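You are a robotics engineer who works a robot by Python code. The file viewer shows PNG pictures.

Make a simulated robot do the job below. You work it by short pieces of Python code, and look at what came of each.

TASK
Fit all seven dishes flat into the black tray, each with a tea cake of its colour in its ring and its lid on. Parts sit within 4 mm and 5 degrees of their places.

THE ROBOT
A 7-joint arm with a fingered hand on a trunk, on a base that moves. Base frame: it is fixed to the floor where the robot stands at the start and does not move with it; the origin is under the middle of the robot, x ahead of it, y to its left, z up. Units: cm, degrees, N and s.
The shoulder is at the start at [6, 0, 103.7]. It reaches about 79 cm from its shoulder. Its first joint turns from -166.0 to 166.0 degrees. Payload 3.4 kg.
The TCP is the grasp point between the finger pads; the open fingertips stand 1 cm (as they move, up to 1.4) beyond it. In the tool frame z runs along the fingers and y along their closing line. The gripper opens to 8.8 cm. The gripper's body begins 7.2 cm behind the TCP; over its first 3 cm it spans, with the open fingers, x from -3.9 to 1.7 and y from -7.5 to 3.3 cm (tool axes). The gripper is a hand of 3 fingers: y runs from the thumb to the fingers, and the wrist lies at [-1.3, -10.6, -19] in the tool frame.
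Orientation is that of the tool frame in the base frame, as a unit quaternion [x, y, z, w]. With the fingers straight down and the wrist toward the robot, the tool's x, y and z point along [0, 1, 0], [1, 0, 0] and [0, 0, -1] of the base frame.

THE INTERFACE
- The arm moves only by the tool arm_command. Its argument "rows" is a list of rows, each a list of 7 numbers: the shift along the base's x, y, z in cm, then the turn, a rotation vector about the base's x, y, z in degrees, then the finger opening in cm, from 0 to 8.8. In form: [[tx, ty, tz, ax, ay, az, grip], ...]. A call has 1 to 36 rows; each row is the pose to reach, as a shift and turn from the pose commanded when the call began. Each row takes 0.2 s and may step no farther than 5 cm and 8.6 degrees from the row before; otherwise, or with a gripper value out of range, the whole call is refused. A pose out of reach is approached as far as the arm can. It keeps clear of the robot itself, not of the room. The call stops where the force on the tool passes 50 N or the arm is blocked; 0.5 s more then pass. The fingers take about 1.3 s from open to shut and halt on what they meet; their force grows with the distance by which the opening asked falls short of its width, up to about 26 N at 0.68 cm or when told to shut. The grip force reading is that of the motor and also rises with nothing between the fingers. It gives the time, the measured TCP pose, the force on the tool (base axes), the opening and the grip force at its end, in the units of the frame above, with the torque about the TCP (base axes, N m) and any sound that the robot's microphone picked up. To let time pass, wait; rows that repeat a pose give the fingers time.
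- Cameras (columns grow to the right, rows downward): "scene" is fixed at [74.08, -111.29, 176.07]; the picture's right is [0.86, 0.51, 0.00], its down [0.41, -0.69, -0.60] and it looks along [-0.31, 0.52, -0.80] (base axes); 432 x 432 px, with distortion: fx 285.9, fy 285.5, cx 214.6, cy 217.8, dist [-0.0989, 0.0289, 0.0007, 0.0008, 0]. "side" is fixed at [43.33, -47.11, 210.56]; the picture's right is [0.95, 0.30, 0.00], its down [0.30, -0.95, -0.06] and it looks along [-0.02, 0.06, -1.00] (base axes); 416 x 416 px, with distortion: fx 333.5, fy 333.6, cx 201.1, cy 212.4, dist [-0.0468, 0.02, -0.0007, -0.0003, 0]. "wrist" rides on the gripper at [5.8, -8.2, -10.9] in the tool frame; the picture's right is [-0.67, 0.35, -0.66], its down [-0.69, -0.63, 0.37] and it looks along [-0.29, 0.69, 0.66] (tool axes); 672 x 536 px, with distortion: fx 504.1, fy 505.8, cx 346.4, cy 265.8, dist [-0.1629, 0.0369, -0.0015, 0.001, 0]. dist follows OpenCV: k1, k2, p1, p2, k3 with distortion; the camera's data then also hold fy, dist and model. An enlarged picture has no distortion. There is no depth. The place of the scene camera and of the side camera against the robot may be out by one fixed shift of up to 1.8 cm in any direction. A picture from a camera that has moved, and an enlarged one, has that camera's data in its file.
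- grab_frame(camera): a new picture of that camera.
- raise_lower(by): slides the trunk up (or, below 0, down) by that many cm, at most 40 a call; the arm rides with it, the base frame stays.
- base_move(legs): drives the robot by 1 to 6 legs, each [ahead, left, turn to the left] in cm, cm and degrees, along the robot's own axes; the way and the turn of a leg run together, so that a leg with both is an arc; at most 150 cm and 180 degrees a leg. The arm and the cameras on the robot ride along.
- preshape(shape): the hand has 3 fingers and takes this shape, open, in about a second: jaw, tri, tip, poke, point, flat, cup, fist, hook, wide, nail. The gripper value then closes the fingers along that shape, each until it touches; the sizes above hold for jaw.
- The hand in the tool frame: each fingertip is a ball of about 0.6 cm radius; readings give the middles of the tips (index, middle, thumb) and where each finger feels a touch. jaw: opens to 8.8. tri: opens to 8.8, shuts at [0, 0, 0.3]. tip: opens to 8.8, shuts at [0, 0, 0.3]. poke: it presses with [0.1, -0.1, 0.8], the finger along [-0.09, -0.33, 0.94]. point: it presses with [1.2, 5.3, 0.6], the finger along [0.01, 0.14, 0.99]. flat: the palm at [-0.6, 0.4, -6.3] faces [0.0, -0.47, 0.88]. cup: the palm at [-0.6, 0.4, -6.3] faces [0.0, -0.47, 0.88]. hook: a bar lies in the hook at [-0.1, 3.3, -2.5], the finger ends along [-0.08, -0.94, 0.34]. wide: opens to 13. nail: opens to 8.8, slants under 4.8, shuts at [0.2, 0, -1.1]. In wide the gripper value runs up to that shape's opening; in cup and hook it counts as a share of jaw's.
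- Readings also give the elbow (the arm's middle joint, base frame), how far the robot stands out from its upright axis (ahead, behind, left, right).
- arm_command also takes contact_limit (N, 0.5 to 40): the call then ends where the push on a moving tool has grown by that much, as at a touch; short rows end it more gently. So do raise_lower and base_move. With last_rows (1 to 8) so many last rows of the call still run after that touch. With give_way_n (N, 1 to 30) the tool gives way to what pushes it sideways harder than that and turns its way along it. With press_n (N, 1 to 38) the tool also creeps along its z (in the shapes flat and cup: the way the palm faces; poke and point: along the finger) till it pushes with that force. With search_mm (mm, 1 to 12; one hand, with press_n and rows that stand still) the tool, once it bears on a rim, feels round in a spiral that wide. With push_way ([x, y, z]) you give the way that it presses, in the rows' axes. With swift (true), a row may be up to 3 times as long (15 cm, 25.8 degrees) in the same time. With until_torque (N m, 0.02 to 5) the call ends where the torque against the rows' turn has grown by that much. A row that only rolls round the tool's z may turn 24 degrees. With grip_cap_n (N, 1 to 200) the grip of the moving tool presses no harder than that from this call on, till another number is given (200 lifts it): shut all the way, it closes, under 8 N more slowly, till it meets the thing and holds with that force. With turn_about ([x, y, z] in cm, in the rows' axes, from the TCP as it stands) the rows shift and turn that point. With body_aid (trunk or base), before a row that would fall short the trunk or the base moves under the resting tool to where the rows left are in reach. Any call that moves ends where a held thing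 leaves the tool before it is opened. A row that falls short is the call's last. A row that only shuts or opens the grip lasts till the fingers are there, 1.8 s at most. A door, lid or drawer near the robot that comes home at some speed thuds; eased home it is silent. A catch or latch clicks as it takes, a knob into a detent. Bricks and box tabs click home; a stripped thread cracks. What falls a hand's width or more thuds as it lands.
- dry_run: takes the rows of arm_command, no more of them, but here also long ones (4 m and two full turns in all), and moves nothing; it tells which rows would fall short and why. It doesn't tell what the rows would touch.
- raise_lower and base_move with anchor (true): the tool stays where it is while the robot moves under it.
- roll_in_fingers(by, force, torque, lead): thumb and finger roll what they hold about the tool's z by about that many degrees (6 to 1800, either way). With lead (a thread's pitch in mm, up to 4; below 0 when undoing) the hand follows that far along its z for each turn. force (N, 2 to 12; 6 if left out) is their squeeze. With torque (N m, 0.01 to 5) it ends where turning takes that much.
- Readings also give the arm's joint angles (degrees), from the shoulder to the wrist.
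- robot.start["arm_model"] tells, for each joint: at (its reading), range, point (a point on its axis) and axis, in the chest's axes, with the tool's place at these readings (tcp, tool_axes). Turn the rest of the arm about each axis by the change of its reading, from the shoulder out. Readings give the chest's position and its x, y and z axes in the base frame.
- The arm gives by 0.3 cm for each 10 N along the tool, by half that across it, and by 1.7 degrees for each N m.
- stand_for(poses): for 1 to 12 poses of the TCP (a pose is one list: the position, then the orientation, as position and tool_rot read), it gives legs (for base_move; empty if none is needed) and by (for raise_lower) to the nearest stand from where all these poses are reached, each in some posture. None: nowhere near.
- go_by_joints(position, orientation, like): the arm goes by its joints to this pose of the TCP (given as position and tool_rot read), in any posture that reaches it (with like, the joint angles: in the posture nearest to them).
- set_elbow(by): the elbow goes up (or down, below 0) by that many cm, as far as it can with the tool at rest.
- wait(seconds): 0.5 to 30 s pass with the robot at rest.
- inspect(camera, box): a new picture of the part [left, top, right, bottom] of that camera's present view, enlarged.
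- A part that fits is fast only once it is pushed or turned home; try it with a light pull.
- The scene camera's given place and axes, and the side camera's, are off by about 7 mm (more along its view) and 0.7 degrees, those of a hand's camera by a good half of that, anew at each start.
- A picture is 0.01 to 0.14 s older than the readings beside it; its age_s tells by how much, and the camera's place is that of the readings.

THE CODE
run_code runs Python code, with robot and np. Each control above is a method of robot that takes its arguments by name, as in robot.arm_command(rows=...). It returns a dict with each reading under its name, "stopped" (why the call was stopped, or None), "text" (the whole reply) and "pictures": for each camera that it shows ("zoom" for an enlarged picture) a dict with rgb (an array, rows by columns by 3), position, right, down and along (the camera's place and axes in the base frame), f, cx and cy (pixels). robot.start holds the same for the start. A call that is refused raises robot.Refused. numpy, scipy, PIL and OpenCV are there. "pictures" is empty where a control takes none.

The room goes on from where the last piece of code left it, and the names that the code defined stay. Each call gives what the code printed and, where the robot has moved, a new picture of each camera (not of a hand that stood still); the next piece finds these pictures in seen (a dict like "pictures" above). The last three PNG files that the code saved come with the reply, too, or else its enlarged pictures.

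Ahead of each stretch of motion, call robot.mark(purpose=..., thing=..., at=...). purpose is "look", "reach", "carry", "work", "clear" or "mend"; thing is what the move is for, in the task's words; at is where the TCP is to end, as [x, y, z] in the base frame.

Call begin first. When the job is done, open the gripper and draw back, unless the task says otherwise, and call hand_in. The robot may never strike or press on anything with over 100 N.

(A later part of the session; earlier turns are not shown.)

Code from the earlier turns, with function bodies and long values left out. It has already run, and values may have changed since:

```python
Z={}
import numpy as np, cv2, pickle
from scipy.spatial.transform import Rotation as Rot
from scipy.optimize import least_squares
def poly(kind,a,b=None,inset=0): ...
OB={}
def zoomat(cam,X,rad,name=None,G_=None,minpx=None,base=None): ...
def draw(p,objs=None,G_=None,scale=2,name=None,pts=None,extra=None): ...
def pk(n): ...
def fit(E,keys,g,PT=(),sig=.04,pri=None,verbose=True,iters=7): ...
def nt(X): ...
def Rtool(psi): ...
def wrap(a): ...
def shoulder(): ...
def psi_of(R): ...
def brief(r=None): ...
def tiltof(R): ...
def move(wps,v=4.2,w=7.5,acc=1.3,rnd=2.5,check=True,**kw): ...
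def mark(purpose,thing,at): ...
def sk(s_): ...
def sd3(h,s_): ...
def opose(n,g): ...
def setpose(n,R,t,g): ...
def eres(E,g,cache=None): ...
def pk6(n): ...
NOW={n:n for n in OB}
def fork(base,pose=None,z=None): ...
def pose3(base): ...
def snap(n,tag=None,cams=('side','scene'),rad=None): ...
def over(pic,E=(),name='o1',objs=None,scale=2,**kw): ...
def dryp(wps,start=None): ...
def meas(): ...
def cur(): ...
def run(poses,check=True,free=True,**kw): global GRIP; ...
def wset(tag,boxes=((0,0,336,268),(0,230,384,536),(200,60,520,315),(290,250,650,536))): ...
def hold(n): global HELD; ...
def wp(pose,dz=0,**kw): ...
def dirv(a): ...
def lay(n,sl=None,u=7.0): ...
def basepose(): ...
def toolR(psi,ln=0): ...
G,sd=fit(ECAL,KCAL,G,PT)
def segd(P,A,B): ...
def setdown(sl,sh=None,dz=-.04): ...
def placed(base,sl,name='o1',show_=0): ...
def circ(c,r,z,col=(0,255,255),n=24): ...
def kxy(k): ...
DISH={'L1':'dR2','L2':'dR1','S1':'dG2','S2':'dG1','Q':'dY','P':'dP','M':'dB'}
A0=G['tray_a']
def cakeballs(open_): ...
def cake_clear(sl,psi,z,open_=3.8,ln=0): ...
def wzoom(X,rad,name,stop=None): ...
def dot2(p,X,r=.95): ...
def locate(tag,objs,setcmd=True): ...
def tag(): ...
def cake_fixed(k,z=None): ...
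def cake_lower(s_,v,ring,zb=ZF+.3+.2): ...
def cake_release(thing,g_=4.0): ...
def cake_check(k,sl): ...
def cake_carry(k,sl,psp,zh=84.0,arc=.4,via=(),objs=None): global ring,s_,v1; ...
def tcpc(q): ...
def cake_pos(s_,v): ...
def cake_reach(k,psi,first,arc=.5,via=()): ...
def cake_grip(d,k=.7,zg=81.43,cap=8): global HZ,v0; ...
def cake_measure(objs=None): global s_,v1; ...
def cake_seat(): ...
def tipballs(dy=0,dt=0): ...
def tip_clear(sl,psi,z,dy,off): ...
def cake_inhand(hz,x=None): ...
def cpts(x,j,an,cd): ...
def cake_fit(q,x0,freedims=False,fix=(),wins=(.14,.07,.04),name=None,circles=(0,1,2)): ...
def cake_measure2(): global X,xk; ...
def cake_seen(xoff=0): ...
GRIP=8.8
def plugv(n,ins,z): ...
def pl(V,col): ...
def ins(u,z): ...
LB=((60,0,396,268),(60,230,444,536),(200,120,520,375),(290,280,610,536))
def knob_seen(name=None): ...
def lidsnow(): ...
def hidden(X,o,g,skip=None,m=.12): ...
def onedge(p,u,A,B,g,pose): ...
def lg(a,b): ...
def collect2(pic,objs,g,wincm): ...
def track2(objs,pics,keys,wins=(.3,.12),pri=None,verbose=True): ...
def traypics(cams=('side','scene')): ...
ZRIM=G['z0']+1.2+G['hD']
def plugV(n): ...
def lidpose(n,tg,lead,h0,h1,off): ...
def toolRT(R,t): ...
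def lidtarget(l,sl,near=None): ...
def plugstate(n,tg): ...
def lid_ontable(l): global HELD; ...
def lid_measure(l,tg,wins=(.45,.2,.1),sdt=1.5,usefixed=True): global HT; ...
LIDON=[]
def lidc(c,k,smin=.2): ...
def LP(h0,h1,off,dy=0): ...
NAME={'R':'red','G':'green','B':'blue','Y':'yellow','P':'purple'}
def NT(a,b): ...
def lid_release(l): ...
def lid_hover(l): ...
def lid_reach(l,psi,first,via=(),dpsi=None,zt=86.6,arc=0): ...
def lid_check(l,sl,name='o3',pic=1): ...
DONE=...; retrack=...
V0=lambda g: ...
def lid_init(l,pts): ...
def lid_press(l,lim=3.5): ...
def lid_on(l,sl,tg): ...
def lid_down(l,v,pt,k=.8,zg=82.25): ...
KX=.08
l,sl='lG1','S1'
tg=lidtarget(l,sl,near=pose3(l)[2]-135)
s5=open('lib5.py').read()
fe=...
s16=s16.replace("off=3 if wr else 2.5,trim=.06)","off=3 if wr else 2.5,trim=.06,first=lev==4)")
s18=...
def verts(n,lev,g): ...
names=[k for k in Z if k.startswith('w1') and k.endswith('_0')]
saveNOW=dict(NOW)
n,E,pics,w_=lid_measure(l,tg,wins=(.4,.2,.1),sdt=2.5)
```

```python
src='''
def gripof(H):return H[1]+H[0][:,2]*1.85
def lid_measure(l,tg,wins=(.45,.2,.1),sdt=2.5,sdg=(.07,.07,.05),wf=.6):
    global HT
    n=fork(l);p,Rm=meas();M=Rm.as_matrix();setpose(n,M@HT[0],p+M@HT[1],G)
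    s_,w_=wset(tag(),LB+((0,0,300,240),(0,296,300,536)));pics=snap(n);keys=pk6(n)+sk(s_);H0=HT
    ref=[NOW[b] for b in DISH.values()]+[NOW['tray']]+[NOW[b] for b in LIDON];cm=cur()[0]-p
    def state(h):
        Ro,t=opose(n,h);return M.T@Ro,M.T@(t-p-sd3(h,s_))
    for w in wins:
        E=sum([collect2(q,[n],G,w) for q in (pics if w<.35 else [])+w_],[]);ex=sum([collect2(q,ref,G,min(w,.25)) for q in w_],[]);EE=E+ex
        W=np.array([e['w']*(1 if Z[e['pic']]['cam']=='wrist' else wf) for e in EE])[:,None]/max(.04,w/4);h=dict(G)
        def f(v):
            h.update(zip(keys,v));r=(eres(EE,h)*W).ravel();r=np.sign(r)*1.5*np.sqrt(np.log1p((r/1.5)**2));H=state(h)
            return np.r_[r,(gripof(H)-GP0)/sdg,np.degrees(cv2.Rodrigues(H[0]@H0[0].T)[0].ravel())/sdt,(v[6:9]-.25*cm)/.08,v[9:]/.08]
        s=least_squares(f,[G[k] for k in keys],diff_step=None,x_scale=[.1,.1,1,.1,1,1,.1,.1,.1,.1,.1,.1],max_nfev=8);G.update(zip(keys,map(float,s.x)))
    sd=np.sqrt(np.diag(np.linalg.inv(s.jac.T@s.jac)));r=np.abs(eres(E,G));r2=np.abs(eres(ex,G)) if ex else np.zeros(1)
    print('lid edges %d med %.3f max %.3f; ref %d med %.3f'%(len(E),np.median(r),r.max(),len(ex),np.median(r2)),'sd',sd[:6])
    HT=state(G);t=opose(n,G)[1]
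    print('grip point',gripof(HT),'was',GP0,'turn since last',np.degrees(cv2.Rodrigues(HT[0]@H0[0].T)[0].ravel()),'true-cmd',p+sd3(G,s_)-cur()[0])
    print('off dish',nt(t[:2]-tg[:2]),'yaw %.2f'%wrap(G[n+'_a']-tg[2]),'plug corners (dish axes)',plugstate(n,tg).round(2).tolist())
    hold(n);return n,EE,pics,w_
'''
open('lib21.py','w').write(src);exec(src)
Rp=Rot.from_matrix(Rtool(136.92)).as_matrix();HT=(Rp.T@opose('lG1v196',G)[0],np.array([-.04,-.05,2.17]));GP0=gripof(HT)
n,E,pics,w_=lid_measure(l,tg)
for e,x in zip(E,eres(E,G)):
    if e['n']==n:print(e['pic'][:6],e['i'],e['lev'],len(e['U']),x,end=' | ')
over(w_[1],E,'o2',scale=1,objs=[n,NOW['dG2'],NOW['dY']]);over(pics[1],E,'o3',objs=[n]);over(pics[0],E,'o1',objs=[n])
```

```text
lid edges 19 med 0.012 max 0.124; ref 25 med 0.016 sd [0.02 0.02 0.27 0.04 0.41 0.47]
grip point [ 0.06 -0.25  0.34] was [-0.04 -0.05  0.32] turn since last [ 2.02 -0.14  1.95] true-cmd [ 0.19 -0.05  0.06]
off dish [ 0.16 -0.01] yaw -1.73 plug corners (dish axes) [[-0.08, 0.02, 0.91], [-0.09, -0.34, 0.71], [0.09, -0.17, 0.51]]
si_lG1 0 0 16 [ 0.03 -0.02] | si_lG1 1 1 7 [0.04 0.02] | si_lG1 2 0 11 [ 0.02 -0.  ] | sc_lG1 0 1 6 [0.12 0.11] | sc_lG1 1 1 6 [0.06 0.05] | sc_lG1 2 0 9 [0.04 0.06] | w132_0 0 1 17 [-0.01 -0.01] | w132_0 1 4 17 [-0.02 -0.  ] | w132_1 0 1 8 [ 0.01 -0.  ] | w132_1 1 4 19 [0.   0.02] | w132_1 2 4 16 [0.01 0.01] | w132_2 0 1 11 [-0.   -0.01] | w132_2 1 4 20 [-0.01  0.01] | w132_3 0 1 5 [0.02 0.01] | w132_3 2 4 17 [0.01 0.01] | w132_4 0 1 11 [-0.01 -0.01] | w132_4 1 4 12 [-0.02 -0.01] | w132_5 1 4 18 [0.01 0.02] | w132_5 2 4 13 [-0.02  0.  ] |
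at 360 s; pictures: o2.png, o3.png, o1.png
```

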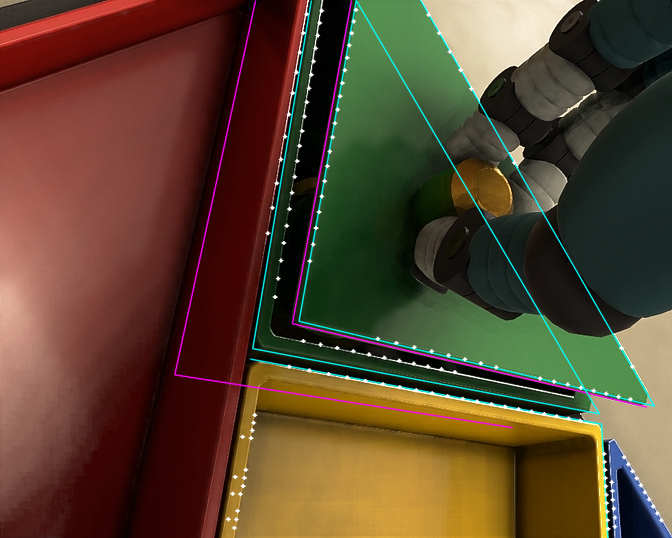

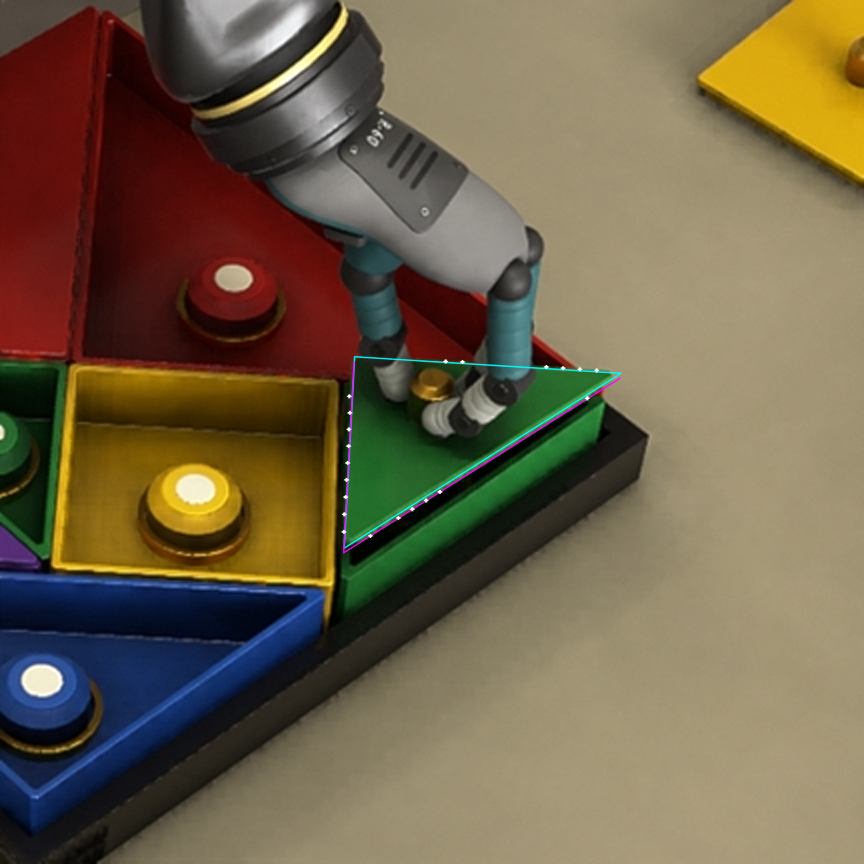

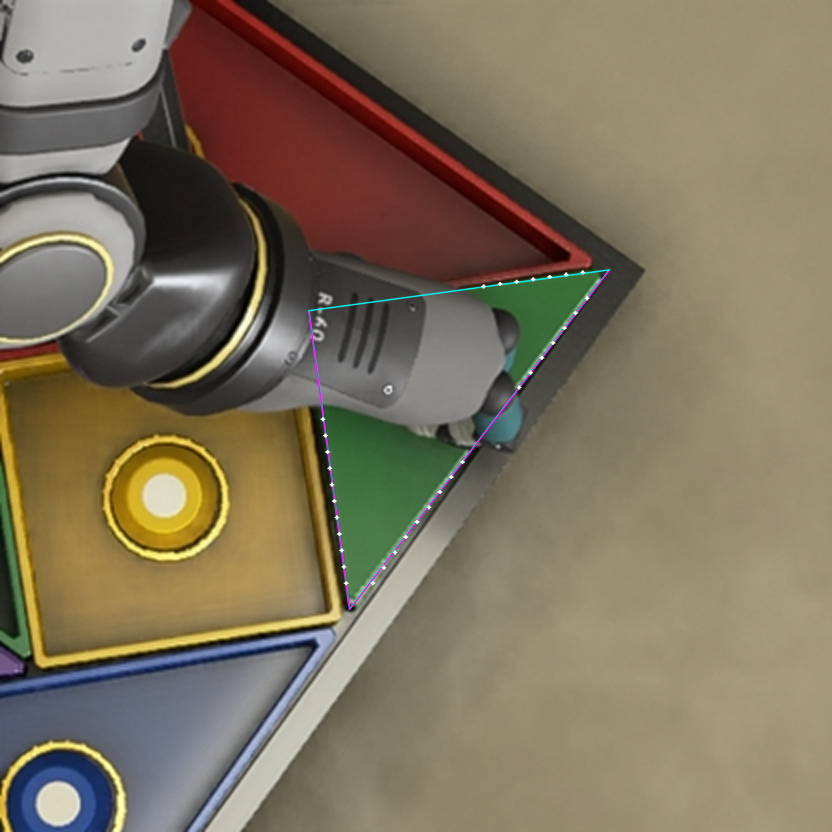

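```python
def lid_insert(over_=-.03,off=.16,h1=.15):
    return move([wp(LP(.12,.47+h1,off)),wp(LP(-.35,h1,off)),wp(LP(-.38,h1-.03,over_)),wp(LP(-.46,-.2,over_)),wp(LP(-.55,-.52,over_/2)),wp(LP(-.62,-.62,0))],v=.22,w=1.4,acc=.2,rnd=0,contact_limit=3)
r=lid_insert()
n,E,pics,w_=lid_measure(l,tg,wins=(.3,.15,.1),sdt=1.5)
over(w_[1],[],'o2',scale=1,objs=[]);over(pics[1],[],'o3',objs=[])
```

```text
reading-cmd [0.03 0.17 0.02]
t 363.2 pos [44.67, -31.27, 85.92] psi 3.64 zaxis [2.3 0.6] F [0.8, -0.6, 0.9] T [-0.01, 0.02, 0.02] grip 0.67 5.3 stop None
  q [-37.1, 46.1, -56.4, 136.3, -58.9, -56.5, 49.2] tips [[0.47, 0.94, 0.42], [-1.08, 0.62, 0.3], [-0.13, -1.4, 0.33]] chest [5.84, -15.95, 111.3]
   {'touch': [[0.31, 0.67, 0.32], [-0.65, 0.32, 0.34], [0.04, -0.92, 0.33]], "joints allow a turn about the tool's z of": [240.0, -310.0]}
lid edges 18 med 0.007 max 0.081; ref 10 med 0.017 sd [0.02 0.02 0.27 0.04 0.42 0.43]
grip point [-0.03 -0.19  0.32] was [-0.04 -0.05  0.32] turn since last [ 0.76 -0.23  0.15] true-cmd [0.05 0.17 0.06]
off dish [-0.14  0.14] yaw -0.47 plug corners (dish axes) [[0.12, 0.19, -0.6], [0.12, 0.09, -0.62], [0.17, 0.14, -0.56]]
at 363 s; pictures: scene, wrist, side, o2.png, o3.png
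```

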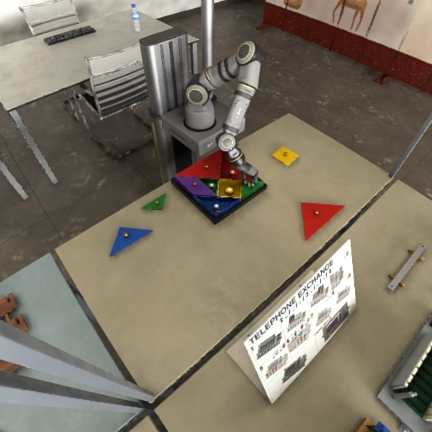

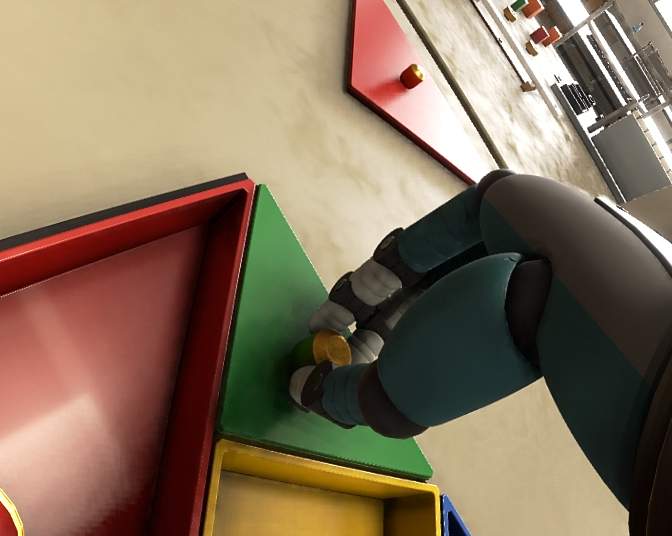

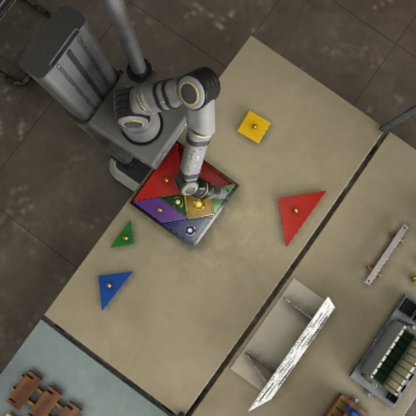

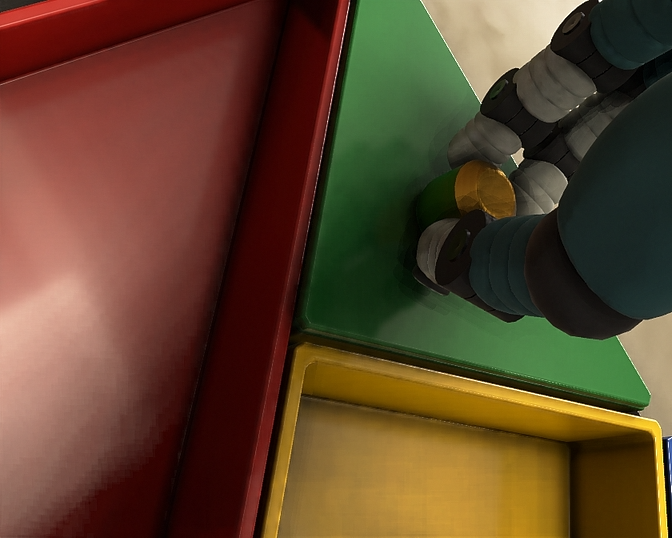

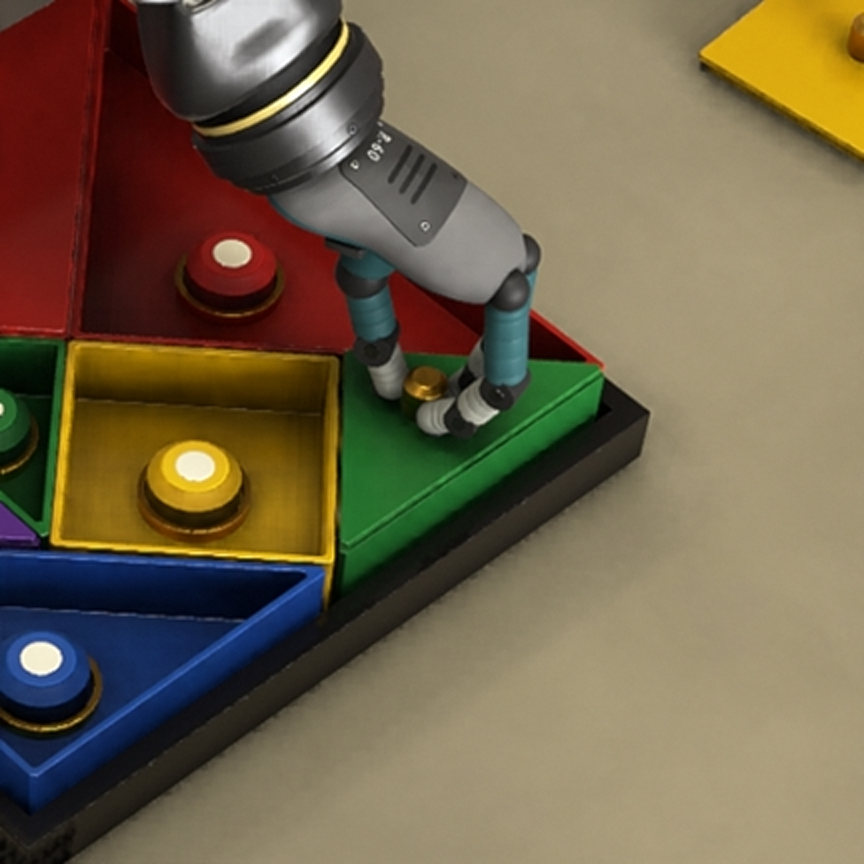

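```python
print(lay(n,sl))
p,R=cur();dd=np.r_[NT(.15,-.18),0];mark('work','green lid',p+dd)
r=run([(p+dd*.5,R,0),(p+dd,R,0)]+[(p+dd+[0,0,-.07*i],R,0) for i in range(1,5)],check=False,free=False,contact_limit=3.5);print(r['stopped'],meas()[0]-p)
n,E,pics,w_=lid_measure(l,tg,wins=(.3,.15,.1),sdt=1.5);print(lay(n,sl));over(pics[1],[],'o3',objs=[])
```

```text
[-0.21  0.26 -0.33]
  resync; off by [-0.05 -0.06  0.34]
stopped in row 6: the force on the tool changed by as much as was asked; the commanded pose now lies on the row's line, as far along as the tool got [ 0.04 -0.28  0.06]
lid edges 18 med 0.012 max 0.073; ref 17 med 0.026 sd [0.03 0.02 0.29 0.04 0.41 0.45]
grip point [ 0.13 -0.07  0.31] was [-0.04 -0.05  0.32] turn since last [ 0.65  0.3  -0.17] true-cmd [-0.01 -0.01  0.01]
off dish [ 0.   -0.11] yaw -0.28 plug corners (dish axes) [[-0.12, 0.03, -0.61], [-0.12, -0.03, -0.62], [-0.09, -0.0, -0.49]]
[-0.07  0.02 -0.15]
at 365 s; pictures: scene, wrist, side, o3.png
```

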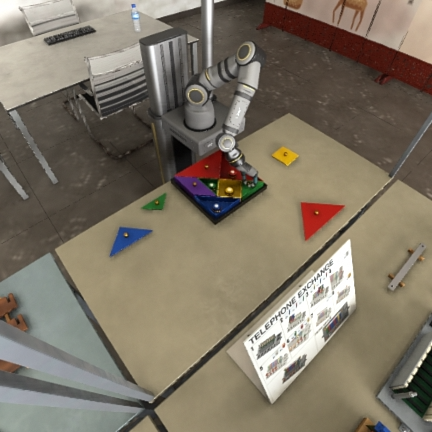

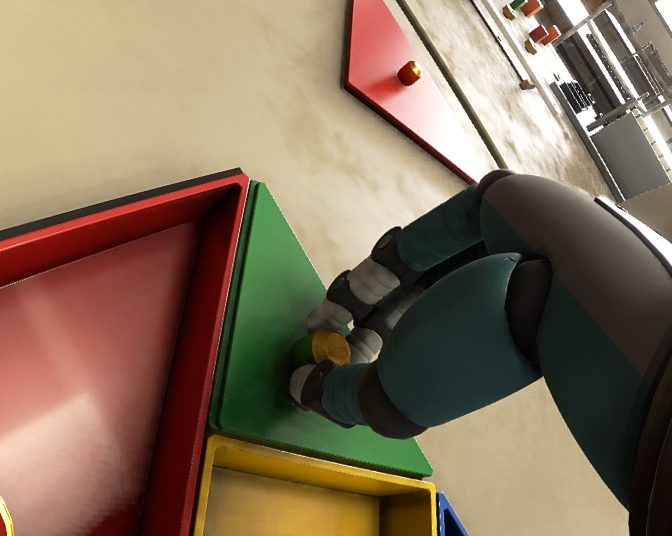

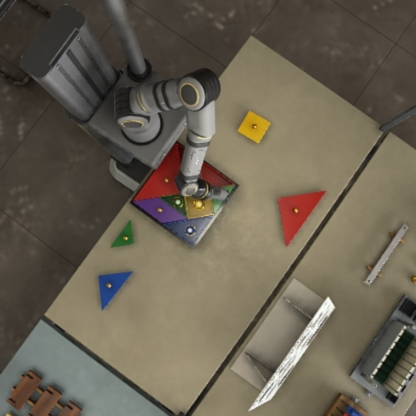

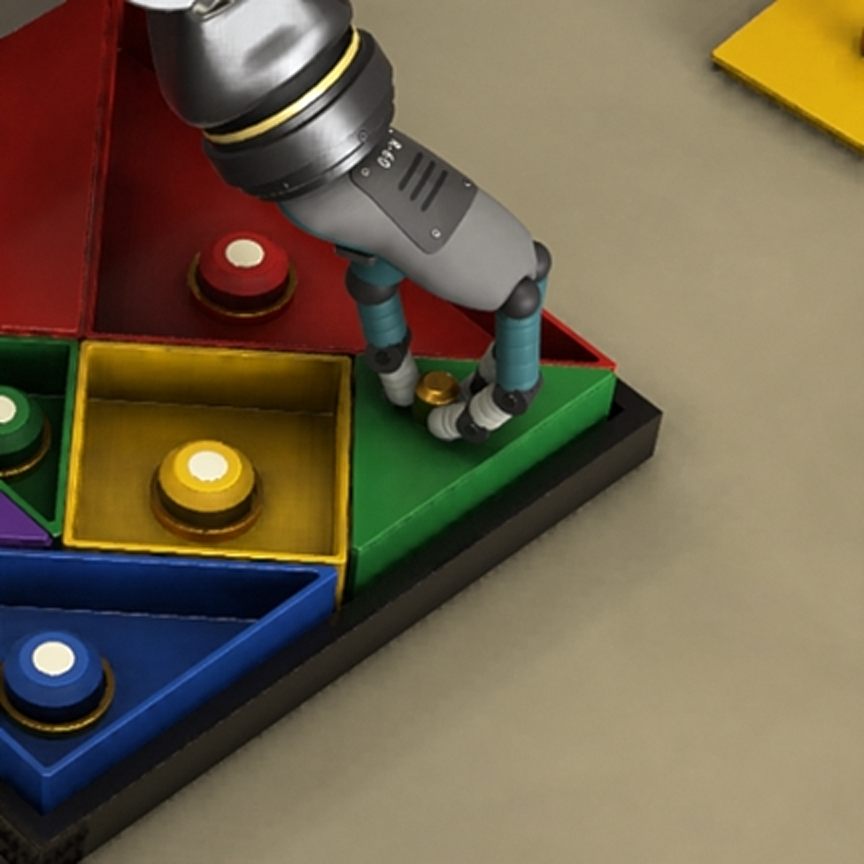

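```python
def lid_on(l,sl):
    pz=pose3(l);fork(l,pz,z=ZRIM+.3-G['hL']-G['z0']);LIDON.append(l);DONE.append(sl)
def lid_reach(l,psi,first,via=(),dpsi=None,zt=86.6,arc=0):
    c=pose3(l)[:2]-toolR(psi).apply([KX,-.15,0])[:2];mark('reach',NAME[l[1]]+' lid',np.r_[c,82.25])
    w=dict(p=np.r_[c,zt],tilt=[0,0,0],arc=arc)
    if dpsi is None:w['psi']=psi
    else:w['dpsi']=dpsi
    move(first+list(via)+[w,dict(p=np.r_[c,83.6],psi=psi,v=1.4)],v=4,acc=.9,rnd=2.0)
    return lid_hover(l)
def lid_down(l,v,pt,k=.8,zg=82.25):
    p,R=cur();d=k*R.apply([v[0]-KX,v[1]+.15,0]);d[2]=zg-(pt[2]+p[2])/2
    move([dict(p=p+d*[1,1,.5]),dict(p=p+d)],v=.6,acc=.4,rnd=0)
    return lid_hover(l)
def lid_grip(l,v,cap=8):
    global HT,GP0
    p,R=cur();ps=[]
    if abs(v[0]-KX)>.14 or abs(v[1]+.15)>.3:
        if abs(v[0]-KX)>.6 or abs(v[1])>.7:raise RuntimeError('knob not where expected')
        p=p+R.apply([v[0]-KX,v[1]+.15,0])*.8;ps=[(p,R,GRIP)]
    run(ps+[(p,R,0)]*3,check=False,free=False,grip_cap_n=cap);brief()
    out=lid_ontable(l);HT=HELD;GP0=gripof(HT);return out
c=pose3('lR1');tS=lidtarget('lR1','L2',near=c[2]+90);pr=5;p=cur()[0]
tx=dryp([dict(p=np.r_[p[:2],88.9]),dict(p=np.r_[c[:2],86.6],psi=pr+A0,tilt=[0,0,0]),dict(p=np.r_[c[:2],82.1]),dict(p=np.r_[c[:2],88.3]),dict(p=np.r_[tS[:2],89],dpsi=tS[2]-c[2]),dict(p=np.r_[tS[:2],85.9])]);print(tx[:300],tS[2]-c[2])
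if tx.startswith('every'):
    lid_on('lG1','S1');first=lid_release('lG1')
    v,pt=lid_reach('lR1',pr+A0,first)
    _=lid_check('lG1','S1')
```

```text
every row is in reach 90.28199308905113
  reading-cmd [ 0.02 -0.03 -0.05]
  reading-cmd [ 0.01 -0.07 -0.02]
t 369.7 pos [74.42, -27.79, 83.58] psi -12.91 zaxis [-0.3 -0.1] F [0.3, 0.1, -0.3] T [0.0, 0.01, 0.01] grip 2.74 0.2 stop None
  q [-30.1, 81.4, -53.2, 54.4, -100.7, -33.1, 148.3] tips [[0.58, 2.11, 0.47], [-0.89, 2.06, 0.28], [-0.07, -2.24, 0.33]] chest [5.79, -15.84, 111.38]
   {"joints allow a turn about the tool's z of": [10.0, -40.0]}
edges 14 med 0.006 p90 0.041 max 0.086
lid moved [ 0.    0.03 -0.06] knob in tool [ 0.08 -0.19] TCP z 83.65 true-cmd [0.04 0.05 0.06]
edges 5 med 0.024 p90 0.092 max 0.092
lG1 off slot [-0.14 -0.05  0.01] plug corners [[-0.18, 0.08, -0.55], [-0.18, 0.05, -0.53], [-0.17, 0.07, -0.54]]
at 370 s; pictures: scene, wrist, side, o1.png, o3.png
```

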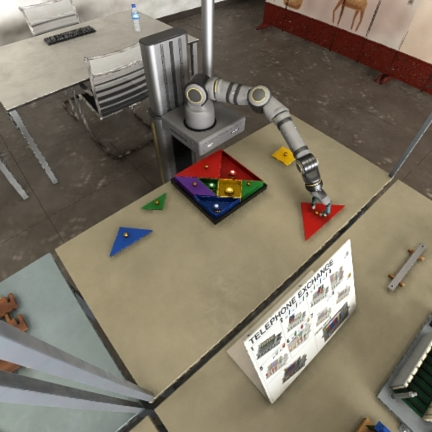

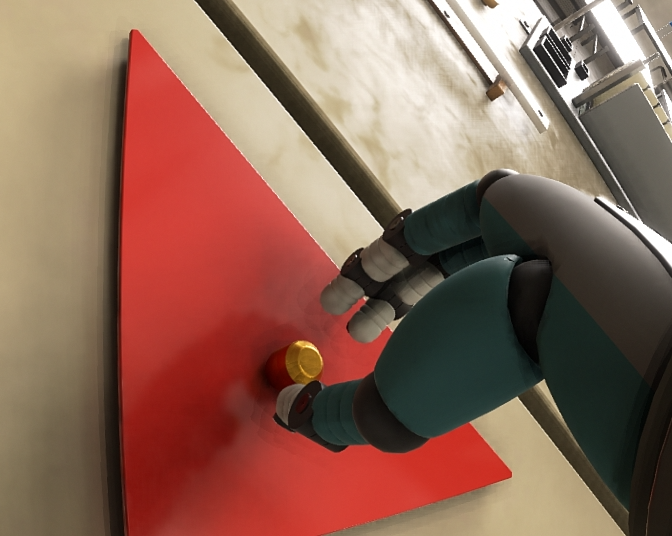

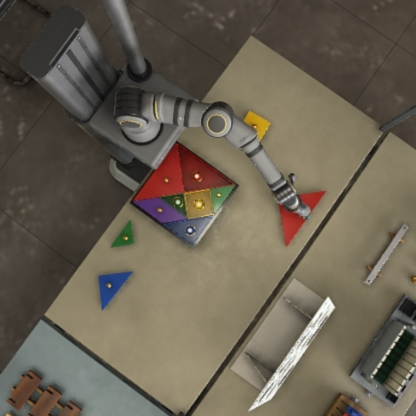

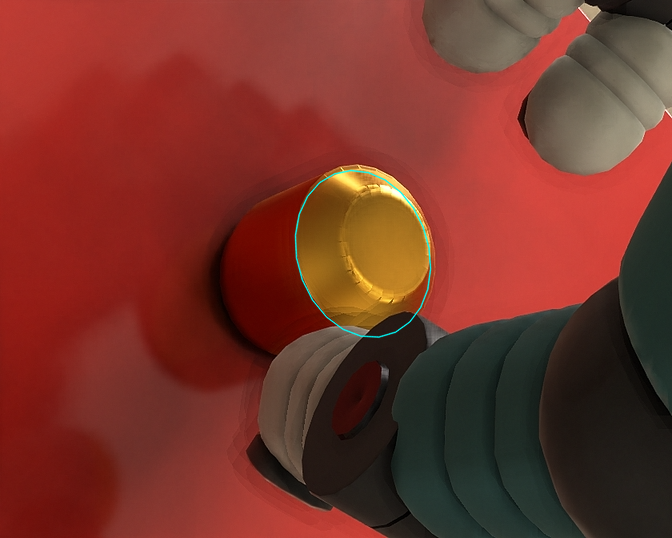

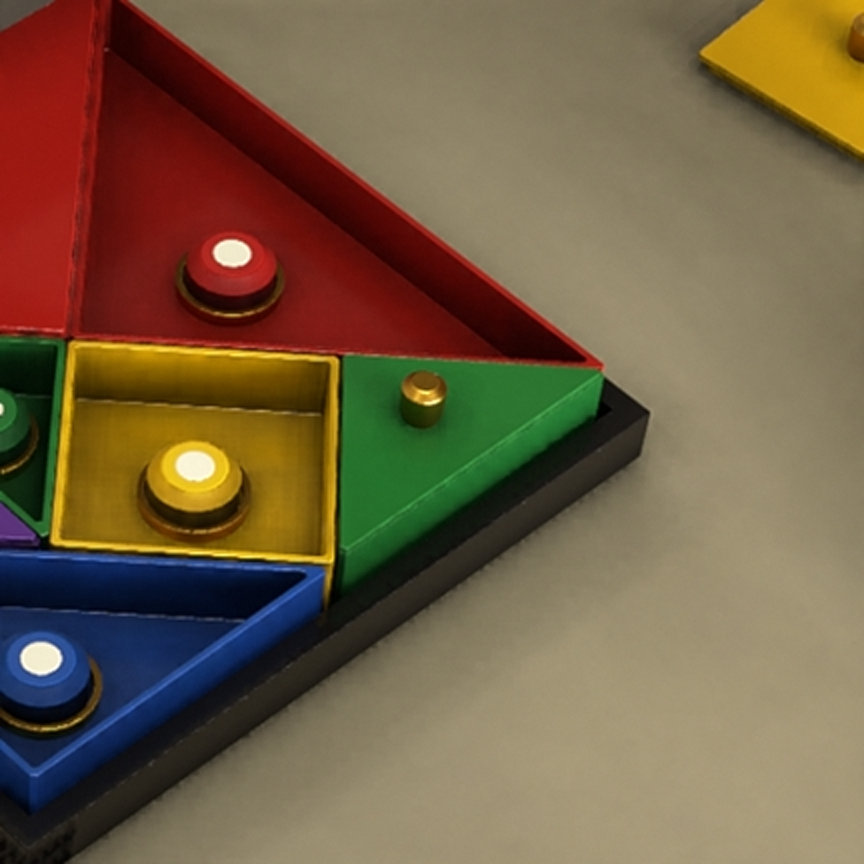

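```python
l,sl='lR1','L2'
v,pt=lid_down(l,v,pt)
n,E,pics,w_=lid_grip(l,v,cap=11);retrack()
```

```text
reading-cmd [ 0.07  0.04 -0.07]
t 371.0 pos [74.45, -27.71, 82.15] psi -12.91 zaxis [-0.3 -0.1] F [-0.4, -0.6, 0.4] T [-0.04, 0.0, -0.02] grip 2.74 0.1 stop None
  q [-29.7, 83.0, -52.5, 53.5, -100.0, -31.9, 148.0] tips [[0.58, 2.11, 0.47], [-0.89, 2.06, 0.28], [-0.07, -2.24, 0.33]] chest [5.79, -15.84, 111.38]
   {"joints allow a turn about the tool's z of": [10.0, -40.0]}
edges 13 med 0.007 p90 0.045 max 0.087
lid moved [ 0.    0.   -0.02] knob in tool [ 0.   -0.18] TCP z 82.25 true-cmd [0.06 0.12 0.05]
  reading-cmd [ 0.02  0.05 -0.1 ]
t 372.9 pos [74.42, -27.69, 82.1] psi -12.91 zaxis [-0.3 -0.1] F [-1.6, -0.9, 0.4] T [0.0, 0.0, 0.01] grip 0.65 8.3 stop None
  q [-29.7, 82.9, -52.3, 53.7, -99.9, -31.8, 147.8] tips [[0.55, 0.7, 0.44], [-1.07, 0.77, 0.22], [-0.04, -1.31, 0.18]] chest [5.8, -15.84, 111.38]
   {'mean force': [-0.05, 0.01, 0.14], 'touch': [[0.3, 0.42, 0.38], [-0.82, 0.51, 0.31], [-0.08, -0.86, 0.23]], "joints allow a turn about the tool's z of": [10.0, -40.0]}
edges 14 med 0.007 p90 0.039 max 0.096
lid origin in tool [-0.24 -0.19  2.08] true-cmd [ 0.    0.16 -0.1 ] moved [-0.13 -0.19  0.07]
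edges 118 med 0.011 p90 0.029 max 0.098
  L2 [-0.07  0.11 -0.09] moved [-0.07  0.02 -0.02] sd [0.01 0.01 0.08]
  S2 [-0.16  0.15 -0.13] moved [-0.  0.  0.] sd [0.02 0.01 0.18]
  Q [-0.15  0.09 -0.11] moved [-0.01  0.01  0.05] sd [0.01 0.01 0.13]
  M [0.02 0.05 0.53] moved [-0.    0.    0.02] sd [0.02 0.01 0.1 ]
at 373 s; pictures: scene, wrist, side, o1.png
```

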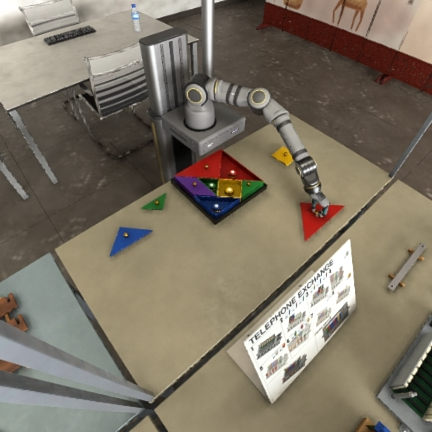

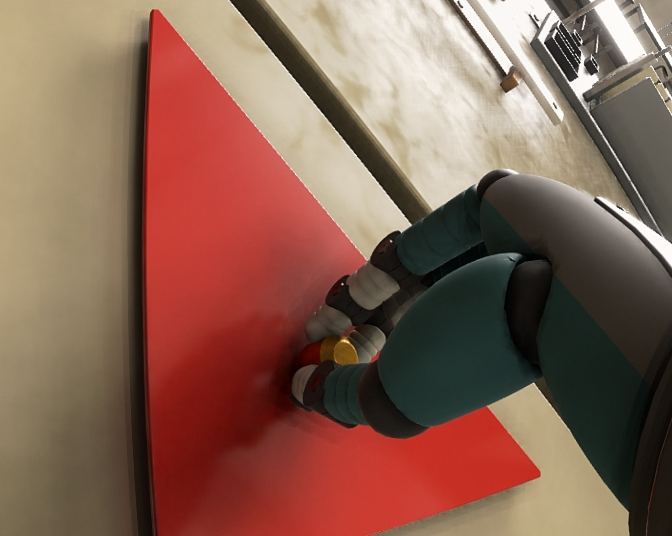

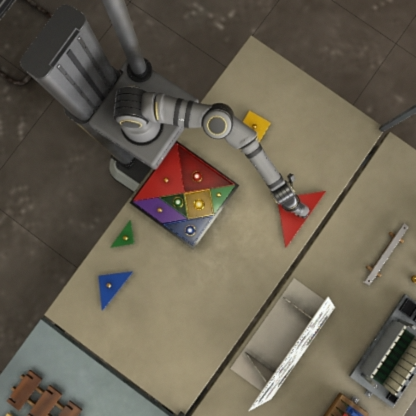

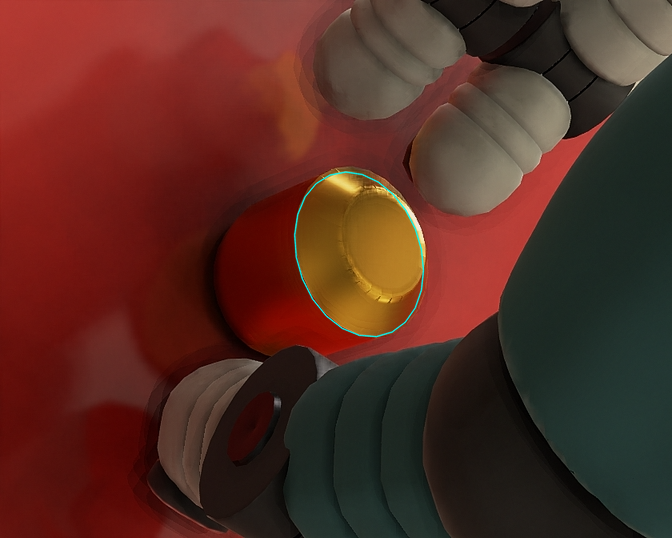

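```python
sh=nt(shoulder());X=np.r_[NT(sh[0]+12,-10),90]
q1=zoomat('scene',X,16,'_c1');q2=zoomat('side',X,16,'_c2')
h=basepose()[1];f_=dirv(h);l_=dirv(h+90);S=shoulder()[:2]
def ln(a,z,col):return [(np.r_[S+a*f_-11*l_,z],np.r_[S+a*f_+18*l_,z],col)]
ex=ln(12,88,(255,0,0))+ln(12,96.5,(0,255,0))
draw(q1,[],name='o1',scale=2,extra=ex);draw(q2,[],name='o2',scale=2,extra=ex)
```

```text
at 373 s; pictures: o1.png, o2.png
```

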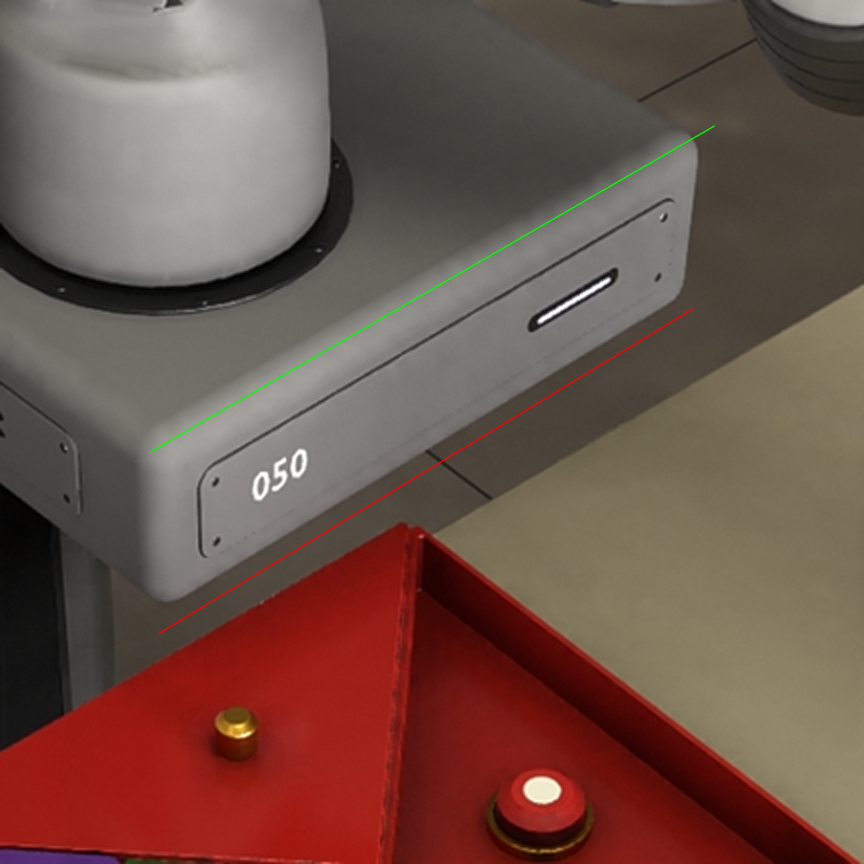

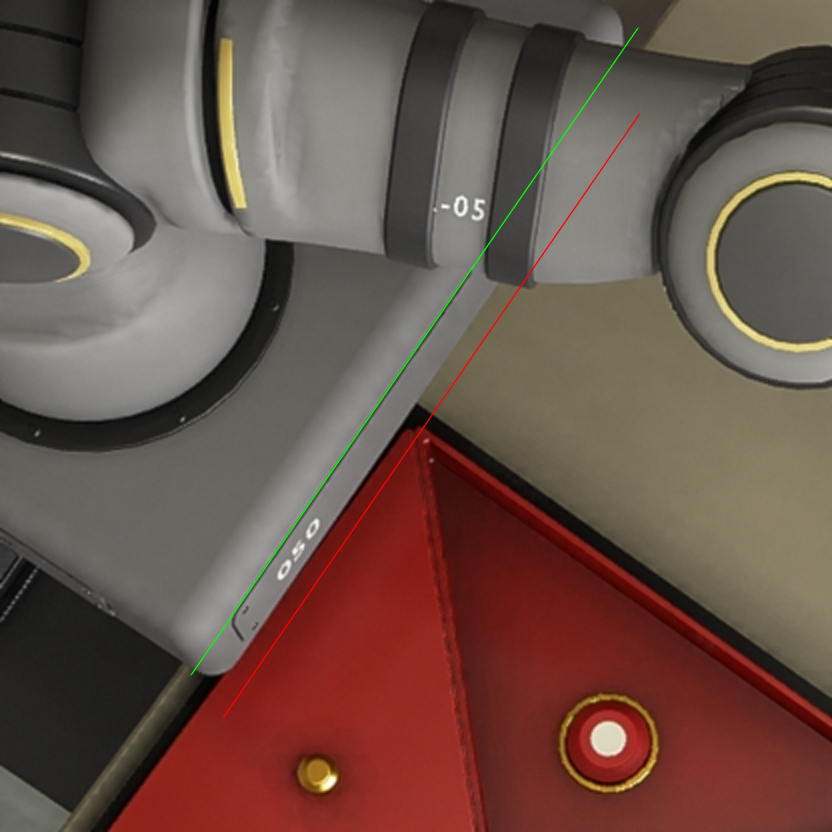

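```python
n=NOW[l];tg=lidtarget(l,sl,near=pose3(l)[2]+90);lead=2
T0=LP(.7,1.25,.15);p,R=cur();dps=wrap(psi_of(T0[1])-psi_of(R));print(dps,T0[0],tiltof(T0[1]))
wps=[dict(p=np.r_[p[:2],86.5]),dict(p=np.r_[NT(49.5,-3),88.3],dpsi=dps*.92,tilt=tiltof(T0[1])),dict(p=np.r_[T0[0][:2],88.0],psi=psi_of(T0[1]),v=2),wp(T0,v=1.)]
mark('carry','red lid',LP(-.6,-.6,0)[0])
move(wps,v=3.0,w=6,acc=.5,rnd=2.0)
n,E,pics,w_=lid_measure(l,tg,wins=(.7,.4,.2,.1),sdt=3)
over(w_[0],E,'o1',scale=1,objs=[n]);over(w_[3],E,'o2',scale=1,objs=[n]);over(pics[1],E,'o3',objs=[n])
```

```text
90.29514099072543 [ 34.24 -26.52  87.48] [ 1.97 -0.88 -0.01]
  reading-cmd [-0.22  0.11  0.12]
t 378.8 pos [34.02, -26.41, 87.6] psi 77.49 zaxis [0.8 2.3] F [0.6, 0.2, -1.6] T [0.02, 0.04, 0.0] grip 0.59 10.8 stop None
  q [-22.9, 39.1, -51.5, 132.0, -113.6, -74.5, 7.7] tips [[0.6, 0.53, 0.28], [-0.87, 0.81, 0.27], [0.0, -1.29, 0.24]] chest [5.67, -15.93, 111.27]
   {'touch': [[0.31, 0.37, 0.29], [-0.78, 0.52, 0.32], [-0.16, -0.94, 0.36]], "joints allow a turn about the tool's z of": [30.0, -180.0]}
lid edges 16 med 0.006 max 0.131; ref 11 med 0.007 sd [0.03 0.02 0.22 0.05 0.39 0.21]
grip point [-0.37 -0.09  0.22] was [-0.25 -0.2   0.23] turn since last [3.78 0.87 1.26] true-cmd [-0.17  0.13  0.08]
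off dish [-0.17  0.31] yaw -1.12 plug corners (dish axes) [[0.07, -0.05, 0.89], [0.07, -0.56, 1.2], [0.32, -0.31, 1.29]]
at 379 s; pictures: scene, wrist, side, o1.png, o2.png, o3.png
```

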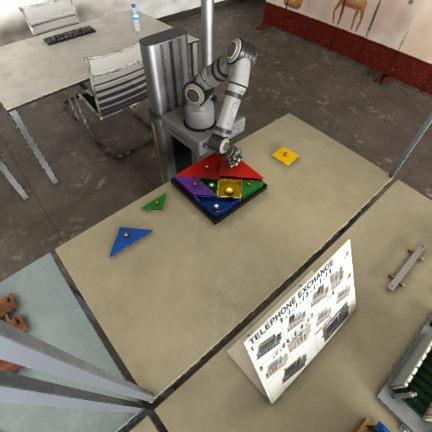

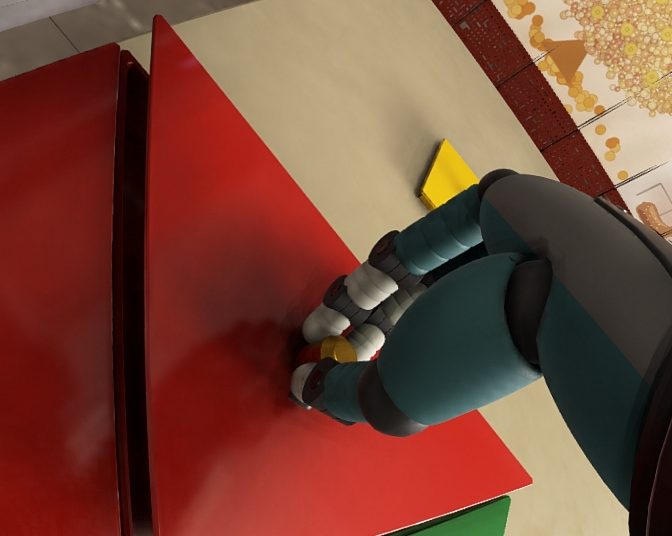

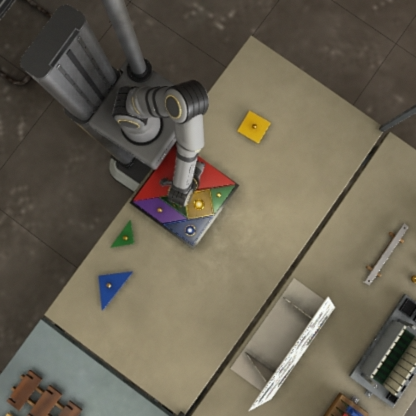

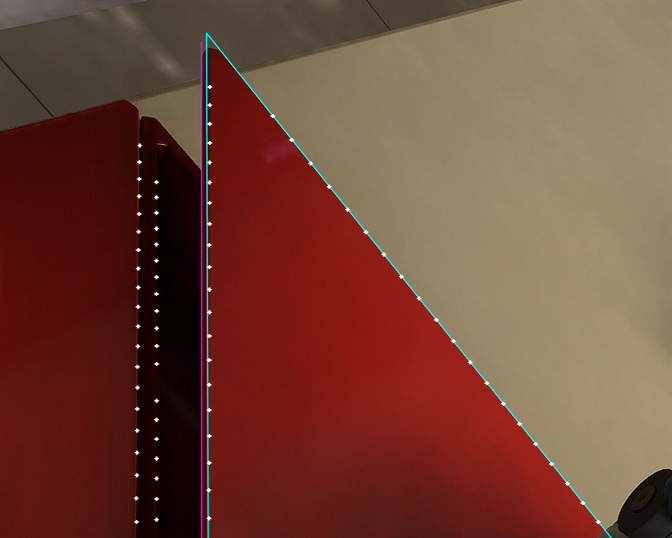

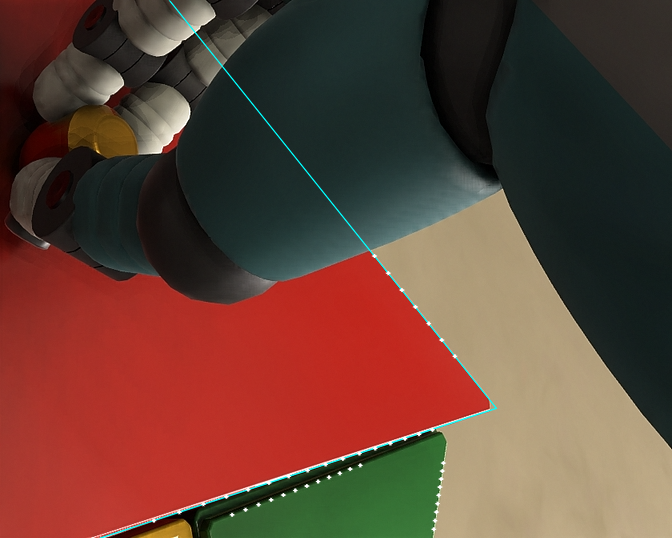

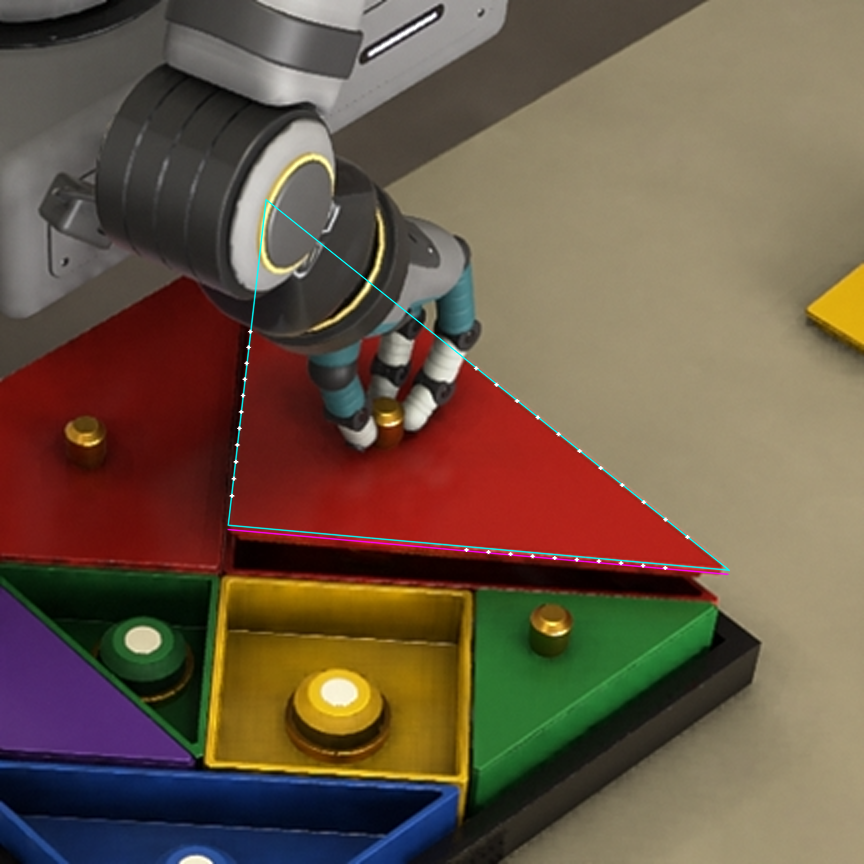

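```python
move([wp(LP(.1,.75,.17))],v=.35,w=1.5,acc=.25,rnd=0)
n,E,pics,w_=lid_measure(l,tg,wins=(.4,.2,.1),sdt=1.5)
over(w_[0],E,'o1',scale=1,objs=[n]);over(w_[3],E,'o2',scale=1,objs=[n])
```

```text
reading-cmd [0.07 0.06 0.06]
t 379.8 pos [34.34, -26.68, 86.9] psi 78.47 zaxis [2.9 5.5] F [-0.1, 0.1, -0.9] T [0.03, -0.02, 0.01] grip 0.59 11.0 stop None
  q [-18.0, 42.5, -48.5, 129.6, -112.4, -78.0, 3.6] tips [[0.6, 0.53, 0.28], [-0.87, 0.81, 0.27], [0.0, -1.29, 0.24]] chest [5.67, -15.95, 111.27]
   {'touch': [[0.31, 0.38, 0.28], [-0.71, 0.55, 0.32], [-0.15, -0.87, 0.35]], "joints allow a turn about the tool's z of": [40.0, -180.0]}
lid edges 16 med 0.010 max 0.134; ref 11 med 0.004 sd [0.03 0.03 0.23 0.05 0.38 0.21]
grip point [-0.16 -0.04  0.3 ] was [-0.25 -0.2   0.23] turn since last [ 0.6  -0.    0.05] true-cmd [0.12 0.02 0.17]
off dish [0.12 0.24] yaw -0.30 plug corners (dish axes) [[-0.15, -0.17, 0.77], [-0.15, -0.3, 0.6], [-0.08, -0.24, 0.25]]
at 380 s; pictures: scene, wrist, side, o1.png, o2.png
```

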